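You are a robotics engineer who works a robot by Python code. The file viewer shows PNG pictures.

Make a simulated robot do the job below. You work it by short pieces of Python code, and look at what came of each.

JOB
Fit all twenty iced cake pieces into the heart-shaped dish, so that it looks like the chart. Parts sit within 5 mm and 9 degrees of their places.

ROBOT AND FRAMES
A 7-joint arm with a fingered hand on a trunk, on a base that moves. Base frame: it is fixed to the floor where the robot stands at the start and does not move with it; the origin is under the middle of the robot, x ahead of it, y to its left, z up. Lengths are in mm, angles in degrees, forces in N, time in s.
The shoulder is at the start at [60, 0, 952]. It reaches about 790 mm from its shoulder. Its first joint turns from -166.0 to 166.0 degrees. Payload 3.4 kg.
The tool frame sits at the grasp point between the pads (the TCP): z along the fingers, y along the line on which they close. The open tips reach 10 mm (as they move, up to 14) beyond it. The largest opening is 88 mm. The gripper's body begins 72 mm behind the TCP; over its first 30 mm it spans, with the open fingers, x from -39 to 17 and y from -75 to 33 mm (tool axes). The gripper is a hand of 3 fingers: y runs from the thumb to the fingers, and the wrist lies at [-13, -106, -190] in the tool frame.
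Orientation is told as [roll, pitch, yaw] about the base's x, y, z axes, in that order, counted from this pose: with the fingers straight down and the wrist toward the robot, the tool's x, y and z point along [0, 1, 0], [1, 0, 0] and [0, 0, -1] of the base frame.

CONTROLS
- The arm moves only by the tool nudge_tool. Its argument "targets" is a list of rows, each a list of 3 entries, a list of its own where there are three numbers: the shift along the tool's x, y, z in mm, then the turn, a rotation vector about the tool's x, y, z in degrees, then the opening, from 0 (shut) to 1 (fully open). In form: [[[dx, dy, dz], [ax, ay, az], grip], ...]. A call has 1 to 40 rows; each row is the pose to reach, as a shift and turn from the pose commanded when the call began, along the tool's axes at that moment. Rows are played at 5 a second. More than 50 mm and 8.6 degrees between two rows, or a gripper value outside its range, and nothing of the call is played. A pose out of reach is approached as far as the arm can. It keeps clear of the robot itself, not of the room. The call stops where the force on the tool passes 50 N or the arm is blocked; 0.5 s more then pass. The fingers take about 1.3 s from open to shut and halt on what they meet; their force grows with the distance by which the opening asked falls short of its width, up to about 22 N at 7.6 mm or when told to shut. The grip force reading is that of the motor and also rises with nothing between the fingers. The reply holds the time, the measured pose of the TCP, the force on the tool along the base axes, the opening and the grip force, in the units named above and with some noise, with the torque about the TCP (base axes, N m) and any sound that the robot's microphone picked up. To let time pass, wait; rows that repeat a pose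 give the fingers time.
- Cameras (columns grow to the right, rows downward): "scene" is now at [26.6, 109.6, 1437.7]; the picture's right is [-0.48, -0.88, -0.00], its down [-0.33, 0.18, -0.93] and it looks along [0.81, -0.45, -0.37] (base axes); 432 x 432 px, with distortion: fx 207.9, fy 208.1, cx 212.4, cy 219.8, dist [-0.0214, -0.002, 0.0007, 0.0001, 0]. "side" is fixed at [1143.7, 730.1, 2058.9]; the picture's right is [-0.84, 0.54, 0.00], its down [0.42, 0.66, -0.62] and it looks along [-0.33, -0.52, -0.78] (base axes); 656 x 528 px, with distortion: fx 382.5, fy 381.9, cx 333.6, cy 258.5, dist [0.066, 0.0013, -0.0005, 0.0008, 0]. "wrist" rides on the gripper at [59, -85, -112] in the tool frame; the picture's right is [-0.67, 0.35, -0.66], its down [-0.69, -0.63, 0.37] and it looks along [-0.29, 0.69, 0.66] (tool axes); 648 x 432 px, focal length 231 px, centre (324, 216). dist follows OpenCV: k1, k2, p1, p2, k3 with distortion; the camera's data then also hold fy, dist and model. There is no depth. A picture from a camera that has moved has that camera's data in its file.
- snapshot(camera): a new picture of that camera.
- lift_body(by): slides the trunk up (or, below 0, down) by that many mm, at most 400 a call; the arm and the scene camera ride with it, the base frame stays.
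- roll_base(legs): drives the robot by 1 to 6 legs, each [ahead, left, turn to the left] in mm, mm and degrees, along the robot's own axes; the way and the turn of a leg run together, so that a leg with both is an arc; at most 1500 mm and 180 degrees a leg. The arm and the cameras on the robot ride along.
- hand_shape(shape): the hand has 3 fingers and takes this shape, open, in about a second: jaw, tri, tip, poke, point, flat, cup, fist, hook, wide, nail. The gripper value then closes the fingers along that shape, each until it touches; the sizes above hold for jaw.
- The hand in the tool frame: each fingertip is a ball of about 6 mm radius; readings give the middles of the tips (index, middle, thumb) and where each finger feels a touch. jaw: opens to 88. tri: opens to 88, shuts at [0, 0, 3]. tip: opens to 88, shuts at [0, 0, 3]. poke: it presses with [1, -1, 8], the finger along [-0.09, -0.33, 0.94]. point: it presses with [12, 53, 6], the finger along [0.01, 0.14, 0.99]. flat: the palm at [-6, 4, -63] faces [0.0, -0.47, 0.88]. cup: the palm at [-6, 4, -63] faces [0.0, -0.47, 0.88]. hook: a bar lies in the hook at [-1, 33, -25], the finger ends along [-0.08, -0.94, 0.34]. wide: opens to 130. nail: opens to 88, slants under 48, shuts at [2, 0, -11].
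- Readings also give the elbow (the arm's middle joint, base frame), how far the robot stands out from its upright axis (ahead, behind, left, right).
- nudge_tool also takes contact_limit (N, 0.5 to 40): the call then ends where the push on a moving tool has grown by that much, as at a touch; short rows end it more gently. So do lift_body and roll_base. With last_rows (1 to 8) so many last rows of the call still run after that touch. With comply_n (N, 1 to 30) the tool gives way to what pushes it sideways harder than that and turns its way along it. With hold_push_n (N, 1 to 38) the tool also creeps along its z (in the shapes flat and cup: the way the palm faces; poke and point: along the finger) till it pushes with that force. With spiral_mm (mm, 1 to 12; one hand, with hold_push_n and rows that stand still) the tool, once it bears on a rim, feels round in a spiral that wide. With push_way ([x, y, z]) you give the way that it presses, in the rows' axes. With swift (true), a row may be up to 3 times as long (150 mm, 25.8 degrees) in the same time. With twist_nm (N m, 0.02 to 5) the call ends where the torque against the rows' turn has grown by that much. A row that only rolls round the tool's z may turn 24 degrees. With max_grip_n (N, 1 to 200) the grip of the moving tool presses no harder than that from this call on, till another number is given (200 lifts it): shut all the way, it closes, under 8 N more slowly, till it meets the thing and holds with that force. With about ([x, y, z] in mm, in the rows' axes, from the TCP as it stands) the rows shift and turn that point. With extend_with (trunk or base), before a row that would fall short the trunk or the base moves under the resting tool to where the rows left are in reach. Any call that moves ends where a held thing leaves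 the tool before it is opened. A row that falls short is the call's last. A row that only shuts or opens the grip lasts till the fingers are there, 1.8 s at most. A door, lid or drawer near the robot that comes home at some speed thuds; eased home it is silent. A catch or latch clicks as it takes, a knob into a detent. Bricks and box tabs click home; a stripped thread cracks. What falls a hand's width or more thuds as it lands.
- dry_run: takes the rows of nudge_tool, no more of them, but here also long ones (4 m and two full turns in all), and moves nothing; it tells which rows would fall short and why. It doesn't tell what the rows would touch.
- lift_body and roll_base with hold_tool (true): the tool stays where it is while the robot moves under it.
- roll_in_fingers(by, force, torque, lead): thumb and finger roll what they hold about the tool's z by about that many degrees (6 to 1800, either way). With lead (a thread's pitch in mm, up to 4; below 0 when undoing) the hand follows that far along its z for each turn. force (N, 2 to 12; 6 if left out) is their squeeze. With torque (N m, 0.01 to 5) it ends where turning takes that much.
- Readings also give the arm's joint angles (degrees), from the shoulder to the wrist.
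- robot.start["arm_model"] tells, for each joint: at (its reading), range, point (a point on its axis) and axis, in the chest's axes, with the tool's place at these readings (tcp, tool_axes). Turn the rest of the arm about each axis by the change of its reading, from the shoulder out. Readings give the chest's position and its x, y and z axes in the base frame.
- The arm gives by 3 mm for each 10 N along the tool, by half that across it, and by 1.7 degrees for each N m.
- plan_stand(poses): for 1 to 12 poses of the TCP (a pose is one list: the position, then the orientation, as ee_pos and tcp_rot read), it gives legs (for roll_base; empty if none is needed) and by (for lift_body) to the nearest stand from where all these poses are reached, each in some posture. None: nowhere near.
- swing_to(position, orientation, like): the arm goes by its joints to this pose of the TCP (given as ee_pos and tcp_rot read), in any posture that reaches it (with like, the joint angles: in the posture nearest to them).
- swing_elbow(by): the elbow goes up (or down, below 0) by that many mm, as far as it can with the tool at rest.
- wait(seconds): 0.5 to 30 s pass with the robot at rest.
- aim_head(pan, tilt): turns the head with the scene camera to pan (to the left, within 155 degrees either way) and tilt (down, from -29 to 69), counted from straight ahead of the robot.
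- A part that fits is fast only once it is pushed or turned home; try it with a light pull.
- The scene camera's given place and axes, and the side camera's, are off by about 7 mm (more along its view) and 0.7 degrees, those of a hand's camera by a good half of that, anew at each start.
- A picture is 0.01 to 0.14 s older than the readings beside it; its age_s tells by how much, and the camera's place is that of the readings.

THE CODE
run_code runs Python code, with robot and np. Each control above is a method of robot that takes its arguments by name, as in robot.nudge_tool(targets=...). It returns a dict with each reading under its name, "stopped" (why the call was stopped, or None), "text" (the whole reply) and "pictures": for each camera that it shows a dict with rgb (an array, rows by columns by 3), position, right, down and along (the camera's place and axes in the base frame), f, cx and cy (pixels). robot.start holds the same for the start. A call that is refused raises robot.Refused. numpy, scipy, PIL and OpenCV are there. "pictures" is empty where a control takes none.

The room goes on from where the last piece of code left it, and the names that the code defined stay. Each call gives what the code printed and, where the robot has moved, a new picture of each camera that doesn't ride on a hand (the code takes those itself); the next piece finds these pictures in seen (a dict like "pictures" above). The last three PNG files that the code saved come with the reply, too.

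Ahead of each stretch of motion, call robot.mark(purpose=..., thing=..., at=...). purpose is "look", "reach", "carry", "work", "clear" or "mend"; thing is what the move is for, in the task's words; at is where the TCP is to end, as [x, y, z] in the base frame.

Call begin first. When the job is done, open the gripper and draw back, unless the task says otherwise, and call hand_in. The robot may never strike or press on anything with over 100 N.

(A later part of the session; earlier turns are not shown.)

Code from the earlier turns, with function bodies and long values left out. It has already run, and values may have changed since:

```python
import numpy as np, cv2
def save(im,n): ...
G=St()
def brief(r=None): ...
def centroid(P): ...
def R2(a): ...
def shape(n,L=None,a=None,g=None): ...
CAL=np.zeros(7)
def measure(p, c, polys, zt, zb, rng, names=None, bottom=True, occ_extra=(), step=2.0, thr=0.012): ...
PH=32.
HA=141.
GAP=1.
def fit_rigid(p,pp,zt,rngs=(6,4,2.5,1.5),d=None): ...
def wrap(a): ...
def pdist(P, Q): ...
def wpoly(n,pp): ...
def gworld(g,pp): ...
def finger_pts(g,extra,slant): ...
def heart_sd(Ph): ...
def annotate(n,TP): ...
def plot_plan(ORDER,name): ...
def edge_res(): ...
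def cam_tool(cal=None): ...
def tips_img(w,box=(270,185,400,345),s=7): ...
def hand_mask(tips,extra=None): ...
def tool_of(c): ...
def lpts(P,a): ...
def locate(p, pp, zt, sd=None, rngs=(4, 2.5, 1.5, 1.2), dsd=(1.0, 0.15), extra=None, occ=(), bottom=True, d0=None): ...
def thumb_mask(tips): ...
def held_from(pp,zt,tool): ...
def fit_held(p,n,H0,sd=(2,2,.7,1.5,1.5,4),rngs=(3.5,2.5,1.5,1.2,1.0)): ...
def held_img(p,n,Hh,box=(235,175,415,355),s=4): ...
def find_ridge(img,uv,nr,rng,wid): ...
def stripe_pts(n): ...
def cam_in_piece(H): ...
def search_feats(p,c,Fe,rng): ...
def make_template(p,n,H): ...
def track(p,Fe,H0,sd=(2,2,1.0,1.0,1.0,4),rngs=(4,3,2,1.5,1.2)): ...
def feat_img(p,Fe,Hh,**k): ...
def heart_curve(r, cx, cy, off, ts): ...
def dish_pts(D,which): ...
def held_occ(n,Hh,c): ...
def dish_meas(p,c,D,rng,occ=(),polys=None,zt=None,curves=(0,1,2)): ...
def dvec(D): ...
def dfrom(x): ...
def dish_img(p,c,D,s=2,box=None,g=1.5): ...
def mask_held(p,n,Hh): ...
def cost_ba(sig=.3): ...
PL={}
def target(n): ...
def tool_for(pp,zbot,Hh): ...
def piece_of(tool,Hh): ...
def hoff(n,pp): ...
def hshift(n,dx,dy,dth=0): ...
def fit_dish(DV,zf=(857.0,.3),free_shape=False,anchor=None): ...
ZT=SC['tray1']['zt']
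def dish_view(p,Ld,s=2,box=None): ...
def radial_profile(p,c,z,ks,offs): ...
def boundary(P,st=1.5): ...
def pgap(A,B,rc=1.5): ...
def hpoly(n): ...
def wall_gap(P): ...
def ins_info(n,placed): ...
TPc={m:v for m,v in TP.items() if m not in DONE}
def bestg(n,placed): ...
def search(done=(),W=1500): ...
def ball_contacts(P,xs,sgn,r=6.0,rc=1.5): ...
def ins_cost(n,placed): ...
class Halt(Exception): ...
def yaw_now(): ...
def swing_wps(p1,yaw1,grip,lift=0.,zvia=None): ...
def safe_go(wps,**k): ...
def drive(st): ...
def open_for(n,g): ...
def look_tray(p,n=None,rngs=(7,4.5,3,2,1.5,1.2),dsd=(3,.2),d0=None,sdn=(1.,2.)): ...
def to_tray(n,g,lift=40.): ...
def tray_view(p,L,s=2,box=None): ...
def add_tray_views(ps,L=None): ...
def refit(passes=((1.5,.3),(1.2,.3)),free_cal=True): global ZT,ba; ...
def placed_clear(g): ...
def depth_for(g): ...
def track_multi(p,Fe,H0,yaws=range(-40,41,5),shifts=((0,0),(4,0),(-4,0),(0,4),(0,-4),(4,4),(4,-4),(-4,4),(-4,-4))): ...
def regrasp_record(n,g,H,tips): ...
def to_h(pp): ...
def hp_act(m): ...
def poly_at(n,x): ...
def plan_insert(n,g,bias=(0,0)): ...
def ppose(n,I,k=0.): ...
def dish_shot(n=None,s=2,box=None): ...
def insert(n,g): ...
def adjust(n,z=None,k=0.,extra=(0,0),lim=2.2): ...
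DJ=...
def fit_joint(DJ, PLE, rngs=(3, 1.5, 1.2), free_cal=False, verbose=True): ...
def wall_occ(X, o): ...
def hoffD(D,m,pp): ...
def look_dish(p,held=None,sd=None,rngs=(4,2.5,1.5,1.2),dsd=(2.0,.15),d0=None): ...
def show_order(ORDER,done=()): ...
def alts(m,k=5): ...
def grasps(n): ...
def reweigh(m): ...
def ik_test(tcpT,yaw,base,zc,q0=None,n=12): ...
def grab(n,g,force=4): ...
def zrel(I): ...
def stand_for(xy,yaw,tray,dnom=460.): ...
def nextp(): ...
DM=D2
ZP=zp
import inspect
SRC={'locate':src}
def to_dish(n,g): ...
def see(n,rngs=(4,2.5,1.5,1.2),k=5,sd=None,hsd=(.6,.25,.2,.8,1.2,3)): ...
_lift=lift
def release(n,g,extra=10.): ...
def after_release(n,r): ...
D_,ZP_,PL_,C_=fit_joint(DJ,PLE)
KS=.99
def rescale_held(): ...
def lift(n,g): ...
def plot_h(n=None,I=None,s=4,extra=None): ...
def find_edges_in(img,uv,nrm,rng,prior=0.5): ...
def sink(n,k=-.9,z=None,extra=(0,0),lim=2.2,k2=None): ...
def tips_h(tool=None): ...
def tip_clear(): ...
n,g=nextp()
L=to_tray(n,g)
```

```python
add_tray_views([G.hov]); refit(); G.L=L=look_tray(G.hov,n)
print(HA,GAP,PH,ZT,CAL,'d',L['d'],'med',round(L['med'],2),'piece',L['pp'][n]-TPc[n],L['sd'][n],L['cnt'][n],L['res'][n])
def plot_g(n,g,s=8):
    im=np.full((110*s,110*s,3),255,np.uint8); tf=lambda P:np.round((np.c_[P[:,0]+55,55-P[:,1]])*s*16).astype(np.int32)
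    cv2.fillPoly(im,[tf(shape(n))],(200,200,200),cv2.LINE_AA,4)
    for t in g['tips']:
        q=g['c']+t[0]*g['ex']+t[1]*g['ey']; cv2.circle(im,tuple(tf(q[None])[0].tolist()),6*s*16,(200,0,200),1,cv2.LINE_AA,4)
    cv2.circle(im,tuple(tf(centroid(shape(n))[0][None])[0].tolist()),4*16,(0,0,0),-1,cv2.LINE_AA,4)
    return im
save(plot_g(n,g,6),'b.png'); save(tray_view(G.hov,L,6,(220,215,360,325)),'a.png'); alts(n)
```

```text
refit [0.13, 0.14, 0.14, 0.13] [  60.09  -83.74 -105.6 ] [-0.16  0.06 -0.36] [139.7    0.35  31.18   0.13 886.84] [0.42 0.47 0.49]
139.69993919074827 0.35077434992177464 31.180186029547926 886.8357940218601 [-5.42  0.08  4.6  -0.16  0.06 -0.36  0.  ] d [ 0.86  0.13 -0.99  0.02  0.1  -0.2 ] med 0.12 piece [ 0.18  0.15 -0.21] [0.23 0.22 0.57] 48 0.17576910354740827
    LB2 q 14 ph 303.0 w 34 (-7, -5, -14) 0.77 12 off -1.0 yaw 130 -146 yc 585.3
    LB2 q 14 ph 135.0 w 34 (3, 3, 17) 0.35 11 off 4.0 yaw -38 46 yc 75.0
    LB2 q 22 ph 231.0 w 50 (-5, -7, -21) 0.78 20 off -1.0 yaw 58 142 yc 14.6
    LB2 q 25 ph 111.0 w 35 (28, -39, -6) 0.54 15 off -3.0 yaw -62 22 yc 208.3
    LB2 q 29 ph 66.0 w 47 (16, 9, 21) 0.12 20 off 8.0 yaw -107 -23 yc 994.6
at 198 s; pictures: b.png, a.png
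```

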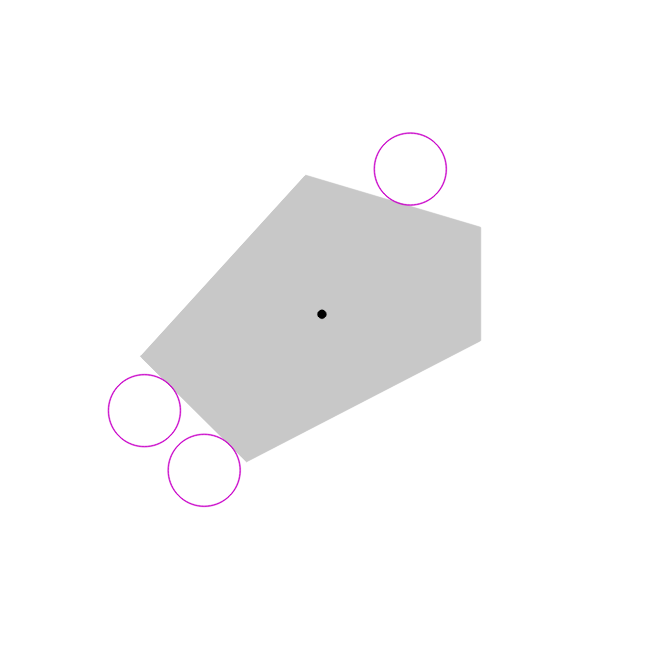

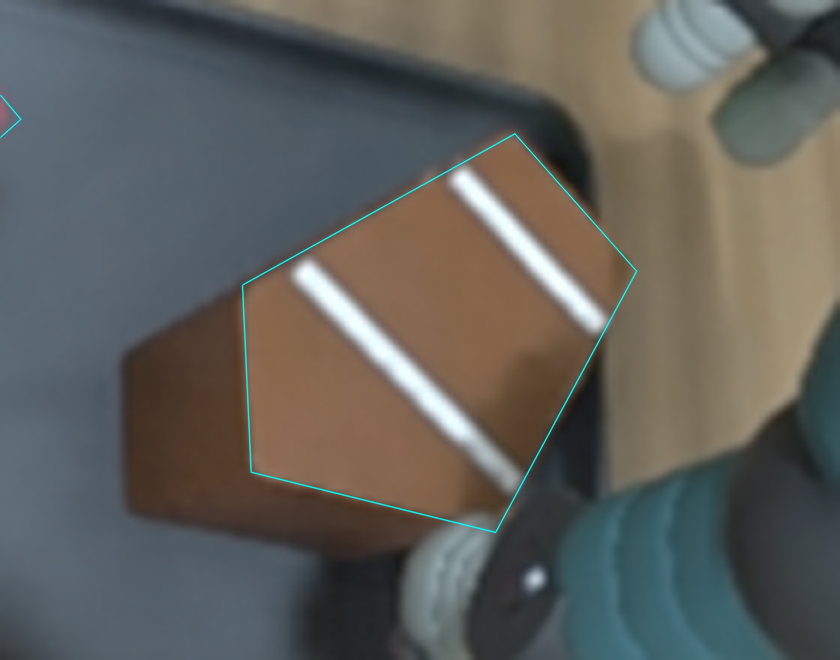

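```python
g=dict(g); g['c']=g['c']-.8*g['ex']
grab(n,g); lift(n,g)
src=inspect.getsource(plan_insert).replace("def plan_insert(n,g,bias=(0,0)):","def plan_insert(n,g,bias=(0,0)):\n    fx=getattr(G,'fx',None)").replace("    A=poly_at(n,x);","    if fx is not None: x=np.array(fx,float)\n    A=poly_at(n,x);"); SRC['plan_insert']=src; exec(src)
G.fx=None; print(plan_insert(n,g)); G.fx=(0,0,0); I=plan_insert(n,g); print(I); save(plot_h(n,I),'b.png')
```

```text
at grasp, error in tool axes [-0.02  0.33 -1.  ] yaw -0.02
closed 41.5 of 48.6 3.9 touch [[6.1, 22.1, 3.0], [-9.3, 20.4, 2.8], [2.1, -24.7, 1.9]] moved [ 0.81 -1.74 -0.95 -0.03  0.1   1.27] 0.13 [24, 31, 5, 28] [22, 45, 13, 28]
lifted 41.3 4.6 [ 0.16 -0.34  0.38 -0.11 -1.51  0.05] 0.13 [24, 32, 2, 28] tilt [0.95 0.14] top z in tool -1.8
{'x': array([-0.69,  1.29,  0.68]), 'e': array([0., 1.]), 'dist': 2.5, 'mode': 1, 'clear': 3.3, 'fc': np.float64(0.2), 'rc': np.float64(-21.4), 'ztcp': 899.3, 'mingap': 0.24}
{'x': array([0., 0., 0.]), 'e': array([-0.34,  0.94]), 'dist': 3.9229462319011716, 'mode': 1, 'clear': 2.1, 'fc': np.float64(-0.1), 'rc': np.float64(-21.7), 'ztcp': 899.3, 'mingap': -1.45}
at 202 s; pictures: scene, side, a.png, b.png
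```

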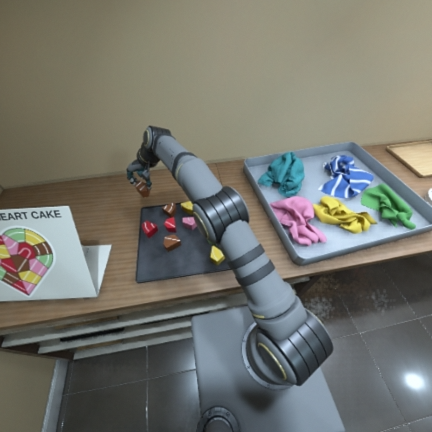

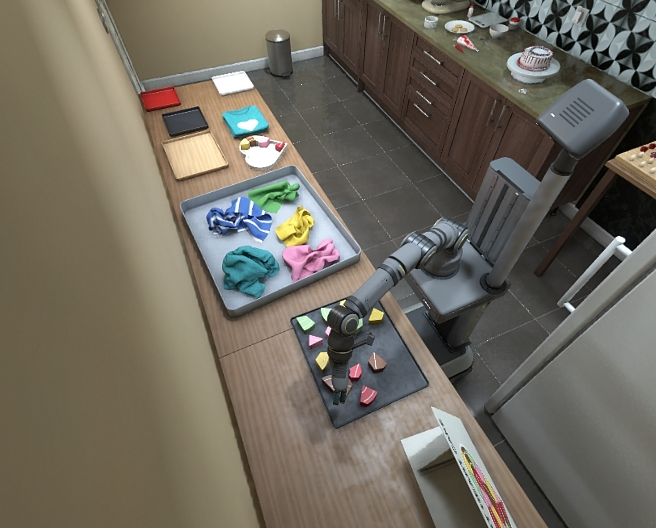

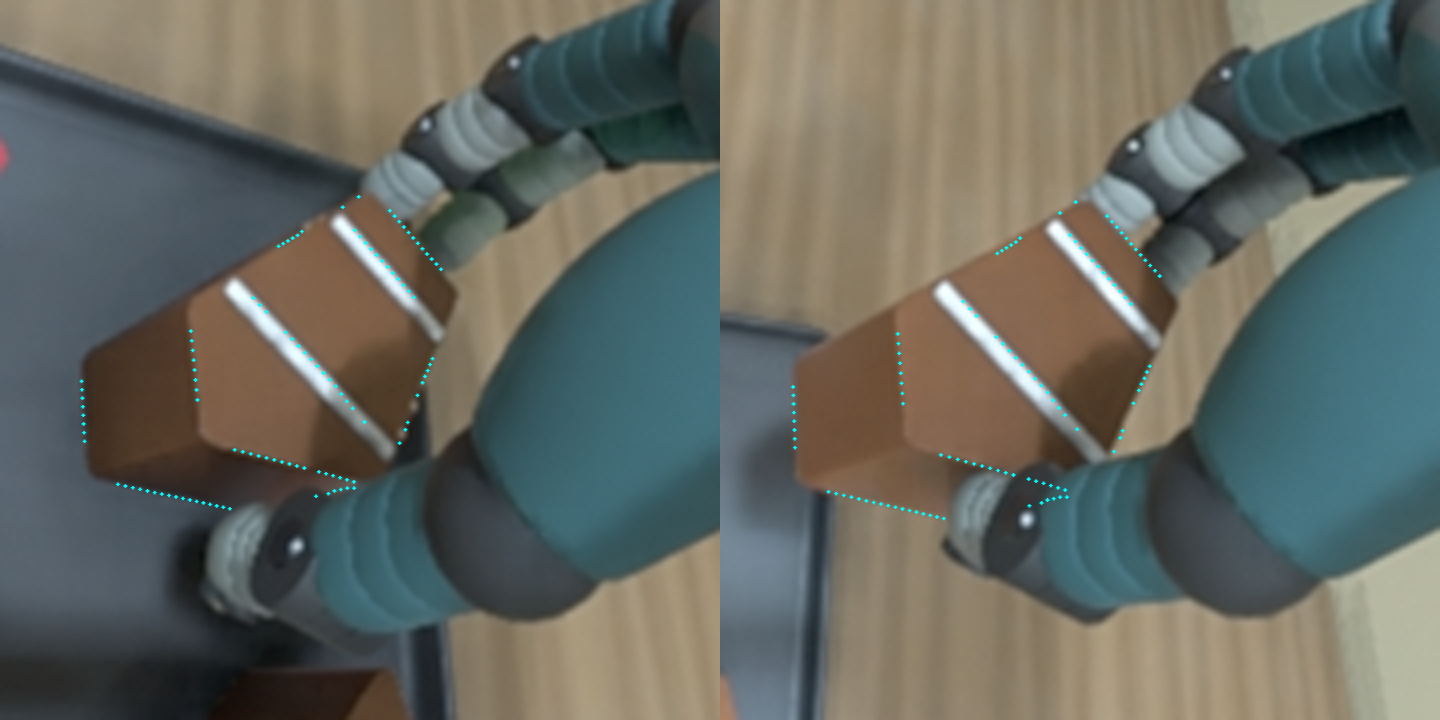

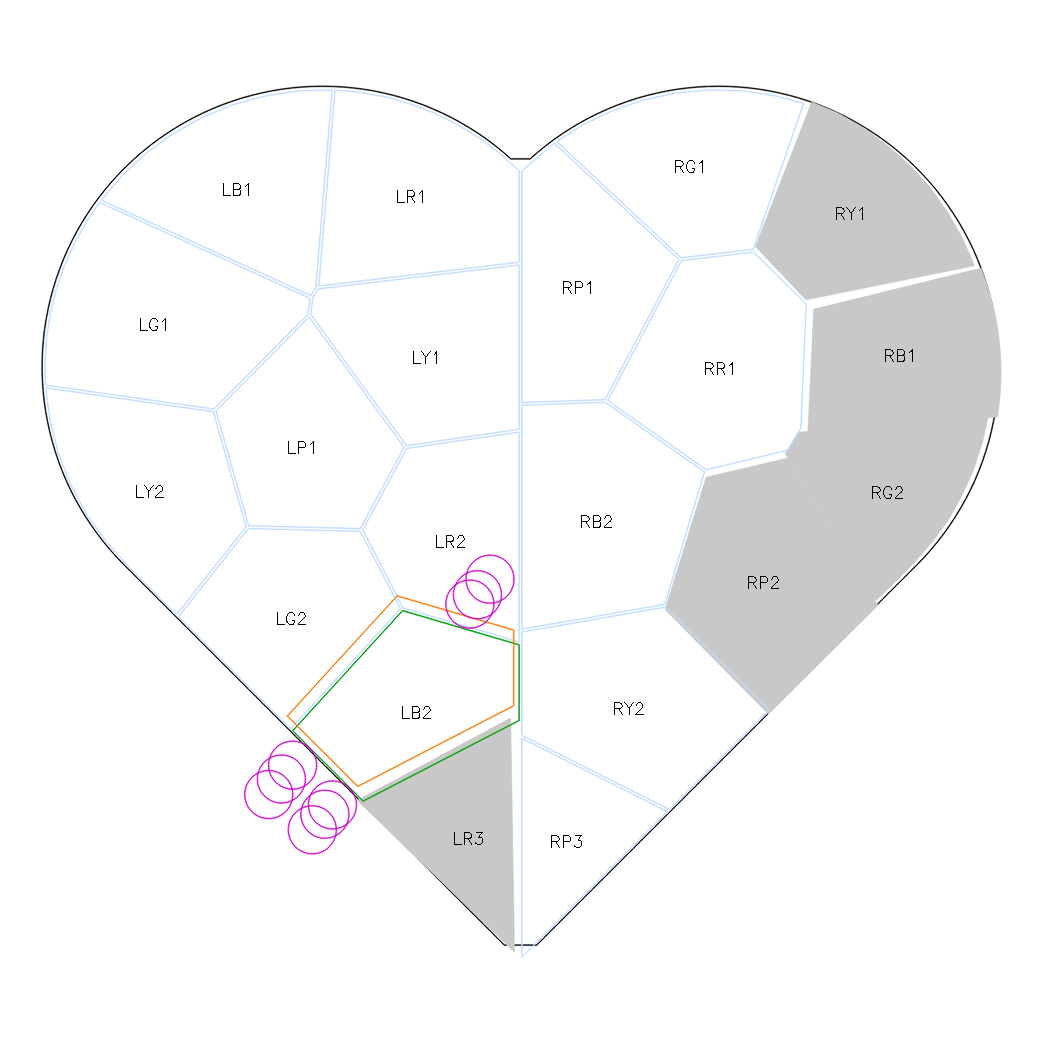

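```python
def touch_check(H=None,k=4):
    c=cam_tool()[0]; H=H or G.H; Hu=(c+(H[0]-c)/KS,H[1]); ps=[robot.snapshot(camera='wrist') for i in range(k)]
    out=[]
    for j in range(3):
        T=[q['touch'][j] for q in ps if q.get('touch') and q['touch'][j] is not None]
        if not T: out.append(None); continue
        t=(np.mean(T,0)-Hu[0])@Hu[1]; out.append((round(float(pdist(shape(G.n),t[None,:2])[0][0]),2),round(float(t[2]),1)))
    return out
print(touch_check(),G.Ha[0],G.H[0])
```

```text
[None, None, None] [ 7.49 -1.59 -1.27] [ 8.97 -4.46 -2.88]
at 202 s; pictures: none, as the robot has not moved
```

```python
q=robot.snapshot(camera='wrist'); print(q.keys()); print(q['text'][:900]); print(G.last.get('touch'),G.last['fingertips'])
```

```text
dict_keys(['stopped', 'text', 'taken', 'pictures'])
taken
[[5.6, 22.4, 2.8], [-9.1, 20.0, 3.5], [1.8, -26.0, 1.6]] [[4.5, 25.7, 2.7], [-8.8, 24.7, 3.0], [0.7, -30.1, 1.7]]
at 202 s; pictures: none, as the robot has not moved
```

```python
def touch_check(H=None):
    c=cam_tool()[0]; H=H or G.H; Hu=(c+(H[0]-c)/KS,H[1]); out=[]
    for T in G.last.get('touch') or [None]*3:
        if T is None: out.append(None); continue
        t=(np.array(T)-Hu[0])@Hu[1]; out.append((round(float(pdist(shape(G.n),t[None,:2])[0][0]),2),round(float(t[2]),1)))
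    return out
print(touch_check())
to_dish(n,g); G.fx=None; G.I['ztcp']=885.
print(touch_check())
save(dish_shot(n,2),'a.png')
```

```text
[(0.86, -4.6), (0.31, -5.6), (-0.37, -3.6)]
{'x': [0.0, 0.0, 0.0], 'e': [-0.34, 0.94], 'dist': 3.92, 'mode': 1, 'clear': 2.1, 'fc': np.float64(-0.1), 'rc': np.float64(-21.7), 'ztcp': 899.3, 'mingap': -1.45}
stand [ -252.   -1272.54] [485.5  35.7 107.8   8.3] yaw 144
t 212.4 stop None ee(T) [ 108.6 -936.1  924.5] rot [0.9, -0.2, 136.4] F [-0.1, 0.0, -0.3] open 41.4 3.5 q [-24.7, 45.3, 17.4, 77.4, 24.6, 71.6, -115.4] chest(T) [ -250.3 -1278.4  1083.7] hd 0.23
  held [-0.3  0.2 -0.1 -0.4  0.9 -0.3] 0.24 [24, 28, 3, 13] | dish d [-1.2  1.3  1.1] 0.16 140 | off [-2.15  1.54  0.41] z 897.5 tilt [0.9 0.5] {'LR3': [-0.0, 0.6, -0.5]}
[(1.18, -5.1), (0.01, -5.5), (-0.7, -3.9)]
at 212 s; pictures: scene, side, a.png
```

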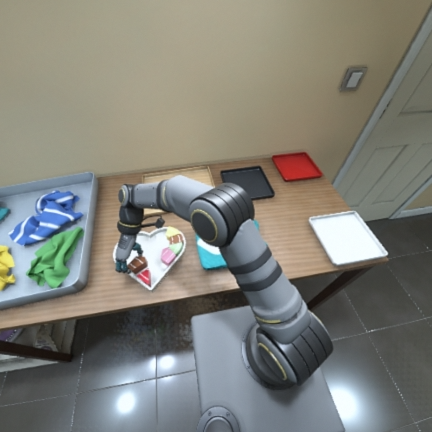

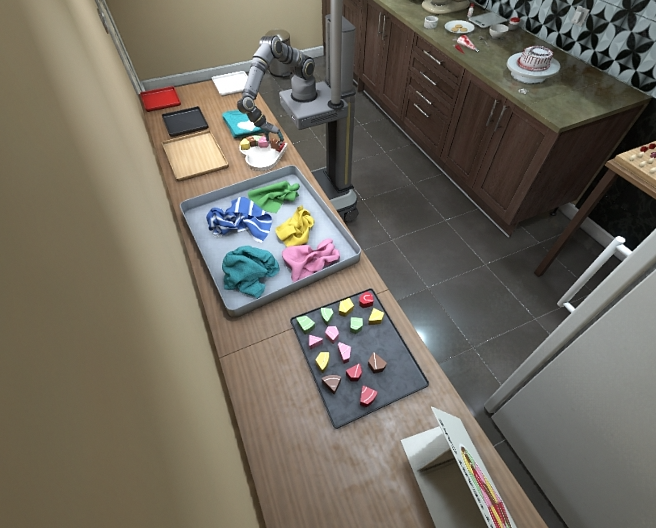

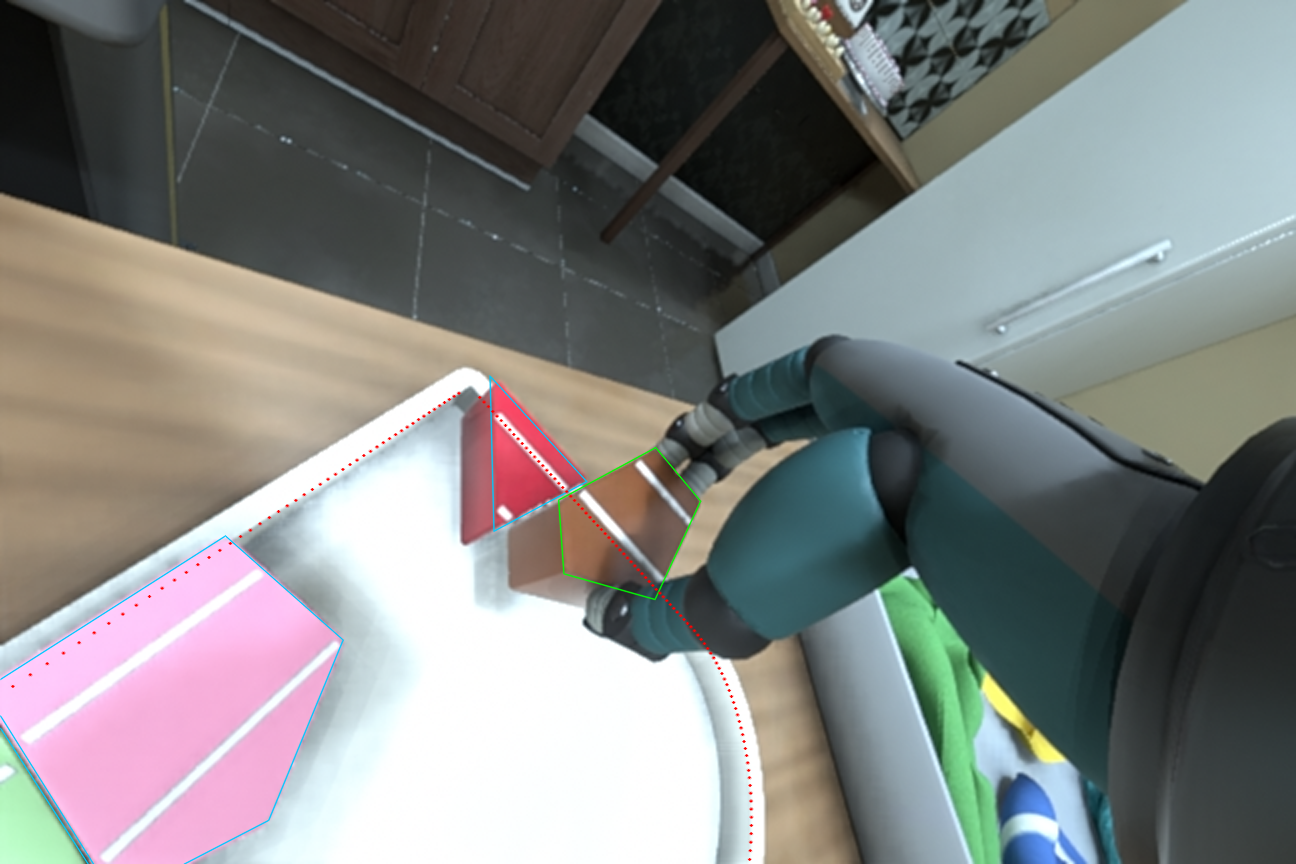

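```python
def fix_by_touch(wt=.7,tc=None):
    tc=tc or touch_check(); f=[a[0] for a in tc[:2] if a]
    if not f or not tc[2]: return
    b=wt*(np.mean(f)-tc[2][0])/2; s=1+b/82; c=cam_tool()[0]; print('touch',tc,'shift',round(b,2))
    G.H=(c+(G.H[0]-c)*s,G.H[1]); G.H0=(c+(G.H0[0]-c)*s,G.H0[1]); G.Fe=dict(G.Fe,X=G.Fe['X']*s)
fix_by_touch()
def lift(n,g): _lift(n,g); G.H0=G.H; rescale_held(); fix_by_touch()
G.I['e']=np.array([-.2,.98]); G.I['dist']=4.5
insert(n,g); brief()
save(dish_shot(n,5,(180,170,400,340)),'a.png')
```

```text
touch [(1.18, -5.1), (0.01, -5.5), (-0.7, -3.9)] shift 0.45
  stop: None [-0.4, 0.5, 0.4] zr 858.7
  held [-0.6  0.2 -0.1 -0.2  1.1 -0.1] 0.29 [24, 32, 2, 15] | dish d [-1.8  2.2  0. ] 0.16 132 | off [-0.02  1.2  -0.32] z 858.6 tilt [0.3 0.4] {'RP2': [0.5, -0.4, 0.0], 'LR3': [-0.1, 0.5, -0.9]}
t 215.1 stop None ee(T) [ 107.9 -938.   885.7] rot [0.2, 0.2, 135.9] F [-0.4, 0.5, 0.4] open 41.4 4.3 q [-24.2, 48.6, 17.6, 79.7, 24.5, 66.2, -118.3] chest(T) [ -250.3 -1278.4  1083.7] hd 0.23
at 215 s; pictures: scene, side, a.png
```

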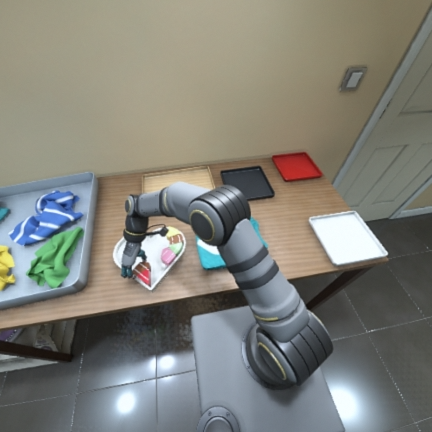

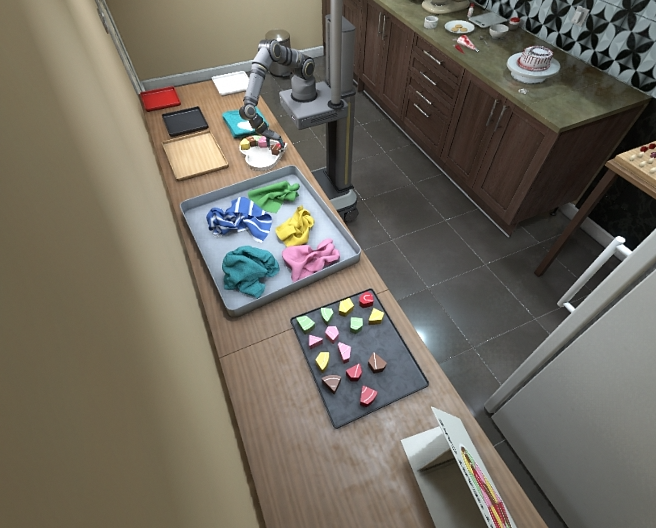

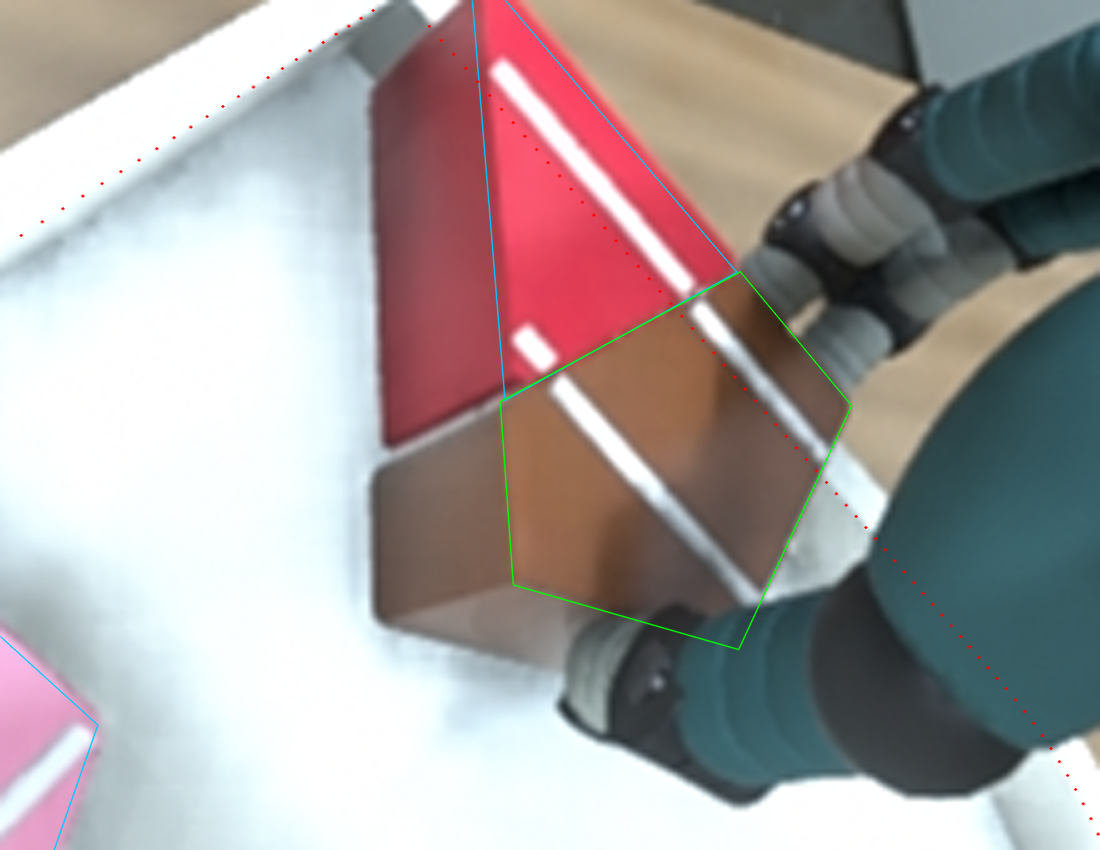

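```python
adjust(n,extra=(0,-.3)); brief()
save(dish_shot(n,5,(180,150,400,340)),'a.png')
```

```text
stop: None [0.9, -0.2, 0.2]
  held [-0.5  0.1 -0.1 -0.2  0.8 -0.1] 0.22 [24, 33, 1, 21] | dish d [-1.   1.4  0.8] 0.16 134 | off [ 0.39 -1.32  0.09] z 858.7 tilt [-0.5 -0.1] {'LR3': [-1.4, -0.3, -1.1]}
t 216.0 stop None ee(T) [ 105.8 -939.2  886.5] rot [-0.5, 0.2, 136.4] F [0.9, -0.2, 0.2] open 41.4 4.1 q [-23.9, 47.8, 17.8, 81.0, 24.5, 65.4, -119.1] chest(T) [ -250.4 -1278.5  1083.7] hd 0.23
at 216 s; pictures: scene, side, a.png
```

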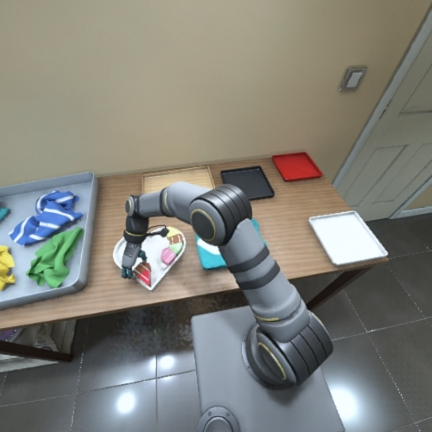

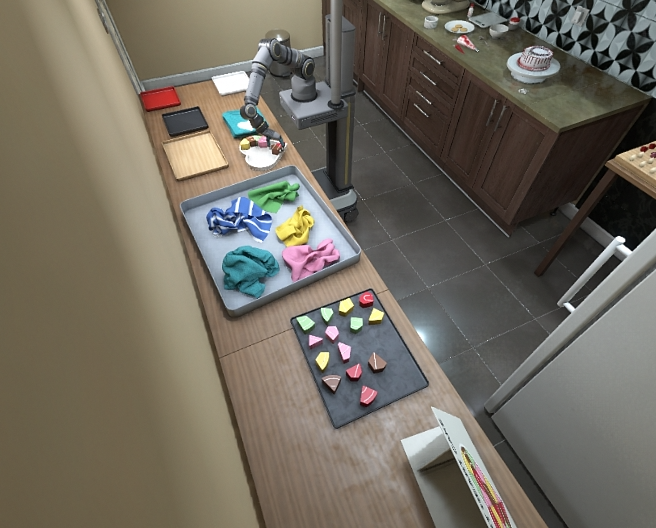

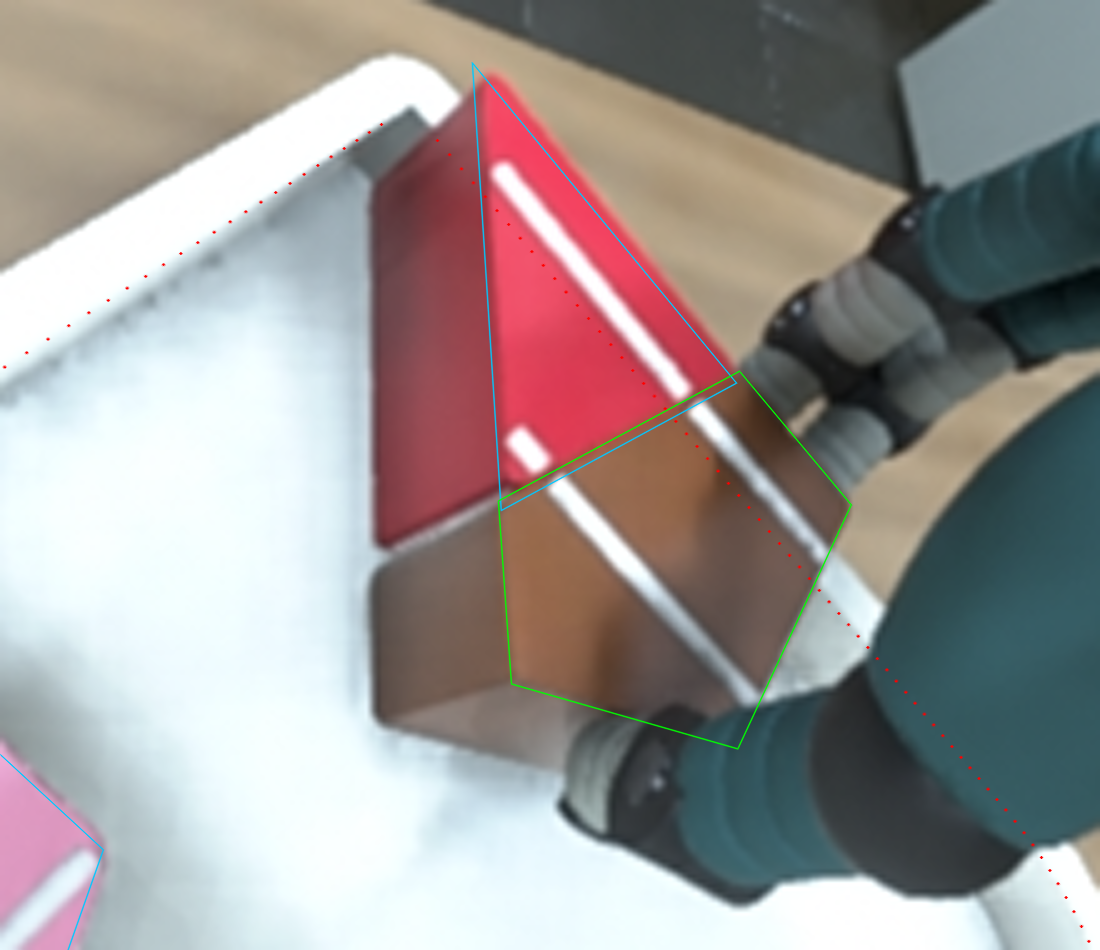

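```python
PL['LR3']=G.L['pp']['LR3']
release(n,g,extra=9.)
L=look_dish(G.p,sd={'LR3':(1.5,2.5),'LB2':(.7,1.5)}); G.L=L; print(L['d'],{m:hoff(m,L['pp'][m]) for m in PL},L['cnt'],L['res'])
def meas_img(p,L,s=5,box=None,rng=2.5):
    im=dish_shot(None,s,box); x0,y0=box[:2]; polys={m:(shape(m)@R2(pp[2]).T+pp[:2],shape(m)) for m,pp in L['pp'].items()}; zt={m:ZP+PH for m in polys}
    for a in measure(p,L['c'],polys,zt,{m:ZP for m in polys},rng,occ_extra=[wall_occ]):
        for uv in (a['uv']-[x0,y0]+.5)*s-.5: cv2.circle(im,(int(uv[0]*16),int(uv[1]*16)),28,(255,255,0) if a['lev'] else (0,255,0),-1,cv2.LINE_AA,4)
    return im
save(meas_img(G.p,L,5,(180,150,400,340)),'a.png'); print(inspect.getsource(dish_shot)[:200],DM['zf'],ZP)
```

```text
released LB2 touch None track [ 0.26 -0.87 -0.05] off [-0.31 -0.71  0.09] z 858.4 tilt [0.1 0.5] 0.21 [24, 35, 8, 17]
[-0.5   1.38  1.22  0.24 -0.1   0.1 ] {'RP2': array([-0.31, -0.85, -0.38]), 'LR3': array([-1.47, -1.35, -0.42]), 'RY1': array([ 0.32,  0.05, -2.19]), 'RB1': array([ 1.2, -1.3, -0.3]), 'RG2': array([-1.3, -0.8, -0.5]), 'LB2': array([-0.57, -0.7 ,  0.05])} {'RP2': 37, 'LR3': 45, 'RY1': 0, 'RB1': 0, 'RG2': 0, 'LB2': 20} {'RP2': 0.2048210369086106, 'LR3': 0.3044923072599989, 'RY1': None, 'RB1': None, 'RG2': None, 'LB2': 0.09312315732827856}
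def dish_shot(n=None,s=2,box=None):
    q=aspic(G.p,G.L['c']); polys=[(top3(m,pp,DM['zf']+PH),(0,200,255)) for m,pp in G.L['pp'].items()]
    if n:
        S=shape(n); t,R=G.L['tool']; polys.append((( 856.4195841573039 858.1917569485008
at 217 s; pictures: scene, side, a.png
```

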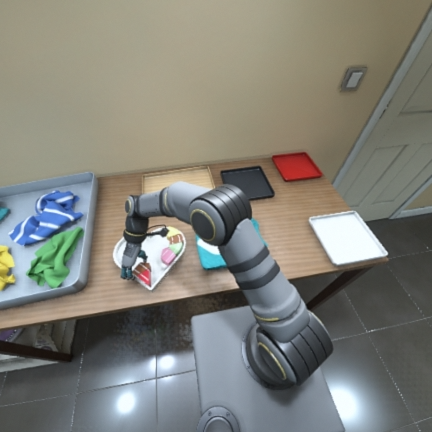

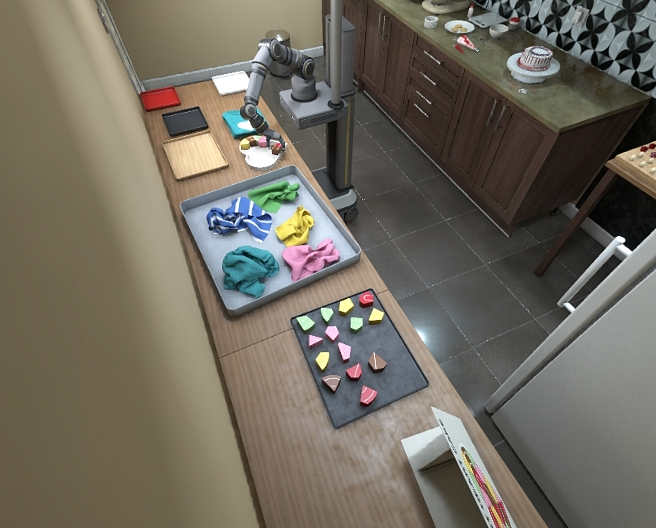

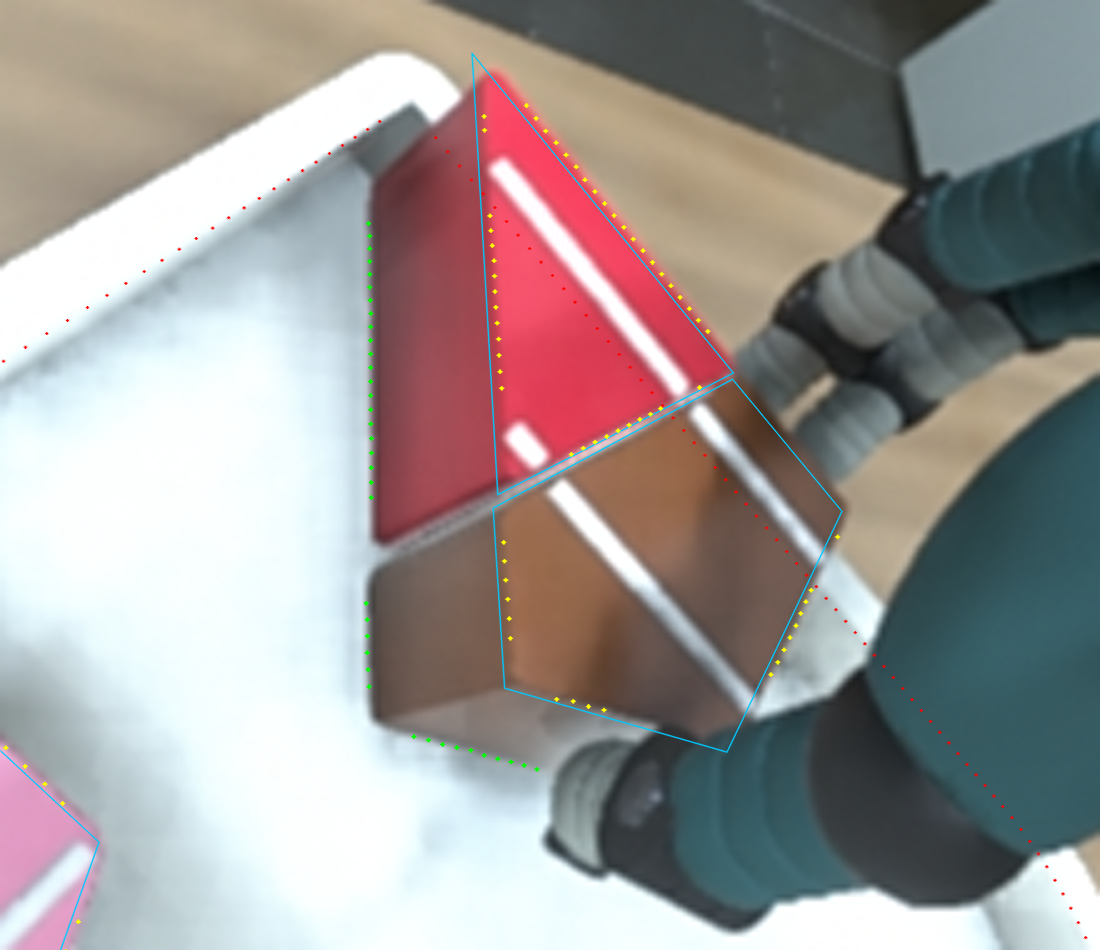

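```python
src=inspect.getsource(dish_shot).replace("DM['zf']+PH","ZP+PH"); SRC['dish_shot']=src; exec(src)
PL['LR3']=hshift('LR3',-1.1,-1.0,-.3); PL['LB2']=hshift('LB2',-.1,-.7,0)
for v in DJ:
    if 'LR3' in v['ep']: v['ep']['LR3']='LR3a'
    if v['ep'].get('RY1')=='RY1' and 'RB1' not in v['ep']: v['ep']['RY1']='RY1a'
    elif v['ep'].get('RY1')=='RY1b': v['ep']['RY1']='RY1'
PLE0={'RY1a':PL_['RY1'],'LR3a':PL_['LR3']}
DJ.append(dict(p=G.p,d=G.L['d'].copy(),ep={m:m for m in PL},sxy=2.5))
n,g=nextp(); L=to_tray(n,g)
save(tray_view(G.hov,L),'a.png'); save(plot_g(n,g,5),'b.png')
```

```text
stand [-360.  -365.2] [464.5  45.6 -15.4  -1.4]
t 229.1 stop None ee(T) [112.   30.5 915.5] rot [0.0, 0.0, 22.6] F [0.4, 0.3, -0.3] open 59.7 0.0 q [-62.1, 43.1, -23.1, 84.7, 10.9, 19.4, 11.1] chest(T) [-362.1 -368.9 1083.2] hd 0.24
d [-0.63 -0.18  0.63 -0.03  0.04  0.09] med 0.14 piece [ 0.72 -0.48  0.42] [0.21 0.21 0.54] 70 0.1882700223910414
at 229 s; pictures: scene, side, a.png, b.png
```

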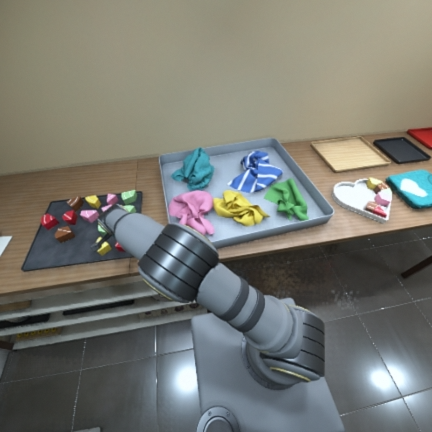

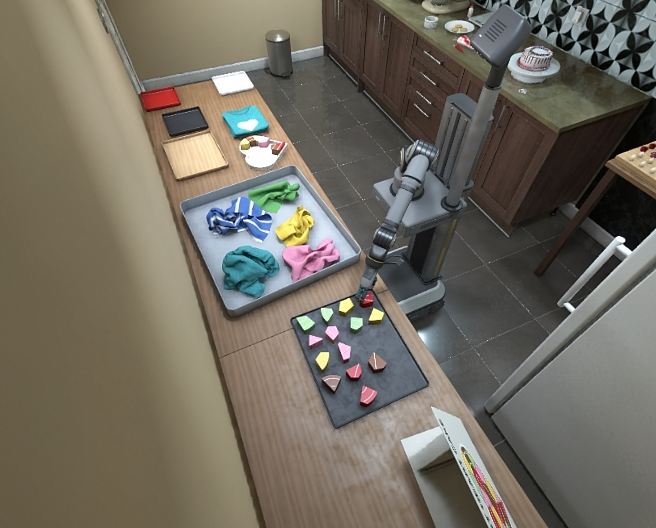

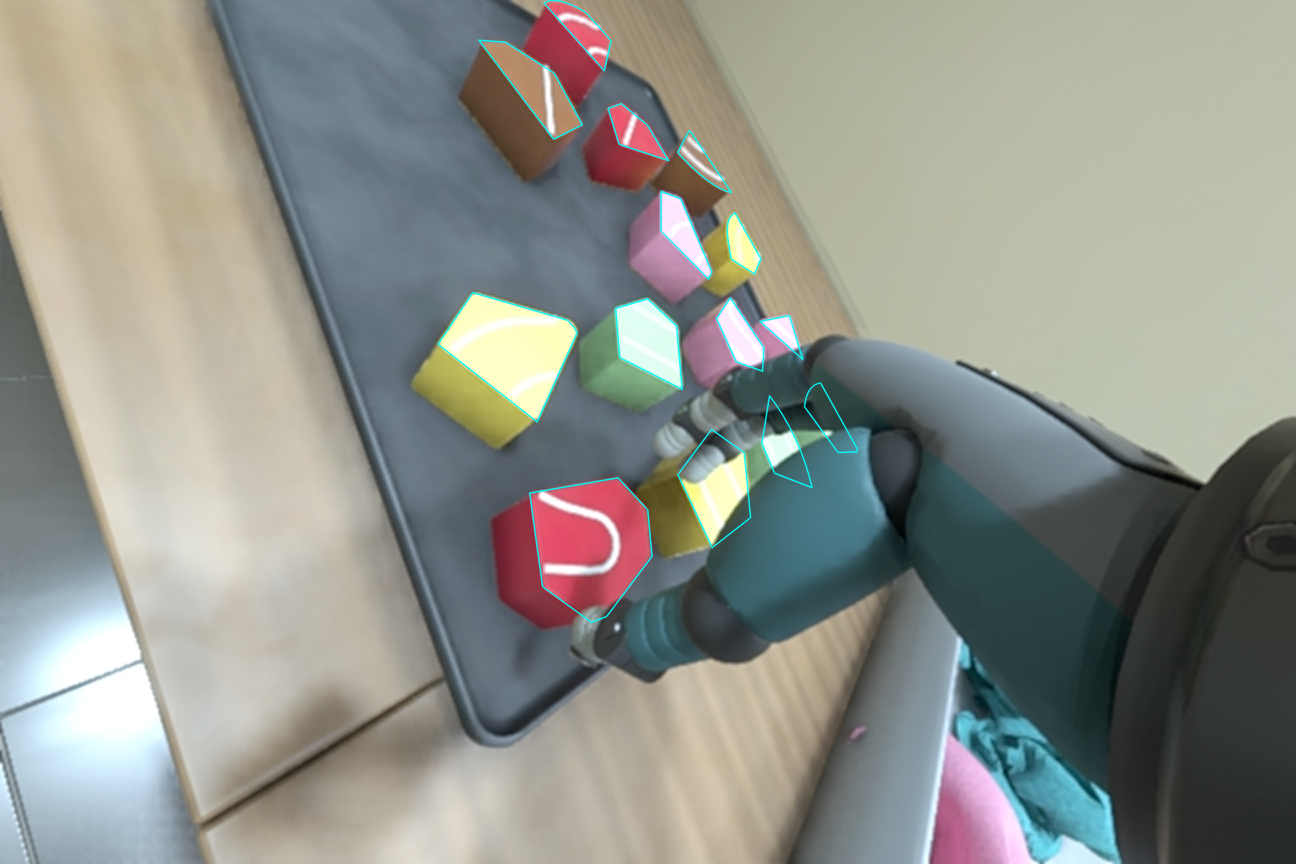

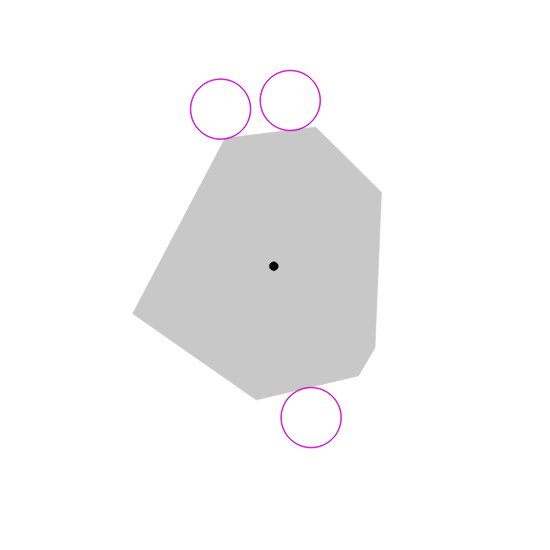

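```python
add_tray_views([G.hov]); refit(free_cal=False); G.L=L=look_tray(G.hov,n)
print('d',L['d'],'med',round(L['med'],2),'piece',L['pp'][n]-TPc[n],L['res'][n])
g=dict(g); g['c']=g['c']-2.0*g['ex']
grab(n,g); lift(n,g)
G.fx=None; I=plan_insert(n,g); print(I); save(plot_h(n,I),'b.png')
```

```text
refit [0.14, 0.14, 0.14, 0.15] [  60.09  -83.74 -105.6 ] [-0.16  0.06 -0.36] [139.7    0.37  31.2    0.14 886.81] [0. 0. 0.]
d [-0.54 -0.33  0.57 -0.03  0.05  0.06] med 0.13 piece [ 0.19 -0.04 -0.01] 0.1396968689125912
at grasp, error in tool axes [ 0.77 -0.2   0.1 ] yaw -0.32
closed 47.2 of 52.1 4.1 touch [[5.1, 24.5, 3.5], [-9.5, 22.6, 3.8], [0.0, -27.2, 2.8]] moved [ 0.19 -1.58 -0.06  0.06 -0.13  0.36] 0.09 [28, 68, 17, 42] [28, 77, 17, 42]
lifted 47.3 3.7 [ 0.07  0.96  0.74 -0.01 -1.92 -1.12] 0.18 [27, 69, 17, 41] tilt [ 1.92 -0.08] top z in tool -1.6
touch [(-0.43, -6.4), (-0.66, -5.3), (0.01, -4.8)] shift -0.19
{'x': array([-0.24,  0.14, -0.08]), 'e': array([-0.98,  0.17]), 'dist': 2.766764401482164, 'mode': 1, 'clear': 2.9, 'fc': np.float64(-19.0), 'rc': np.float64(18.9), 'ztcp': 899.3, 'mingap': 0.29}
at 233 s; pictures: scene, side, a.png, b.png
```

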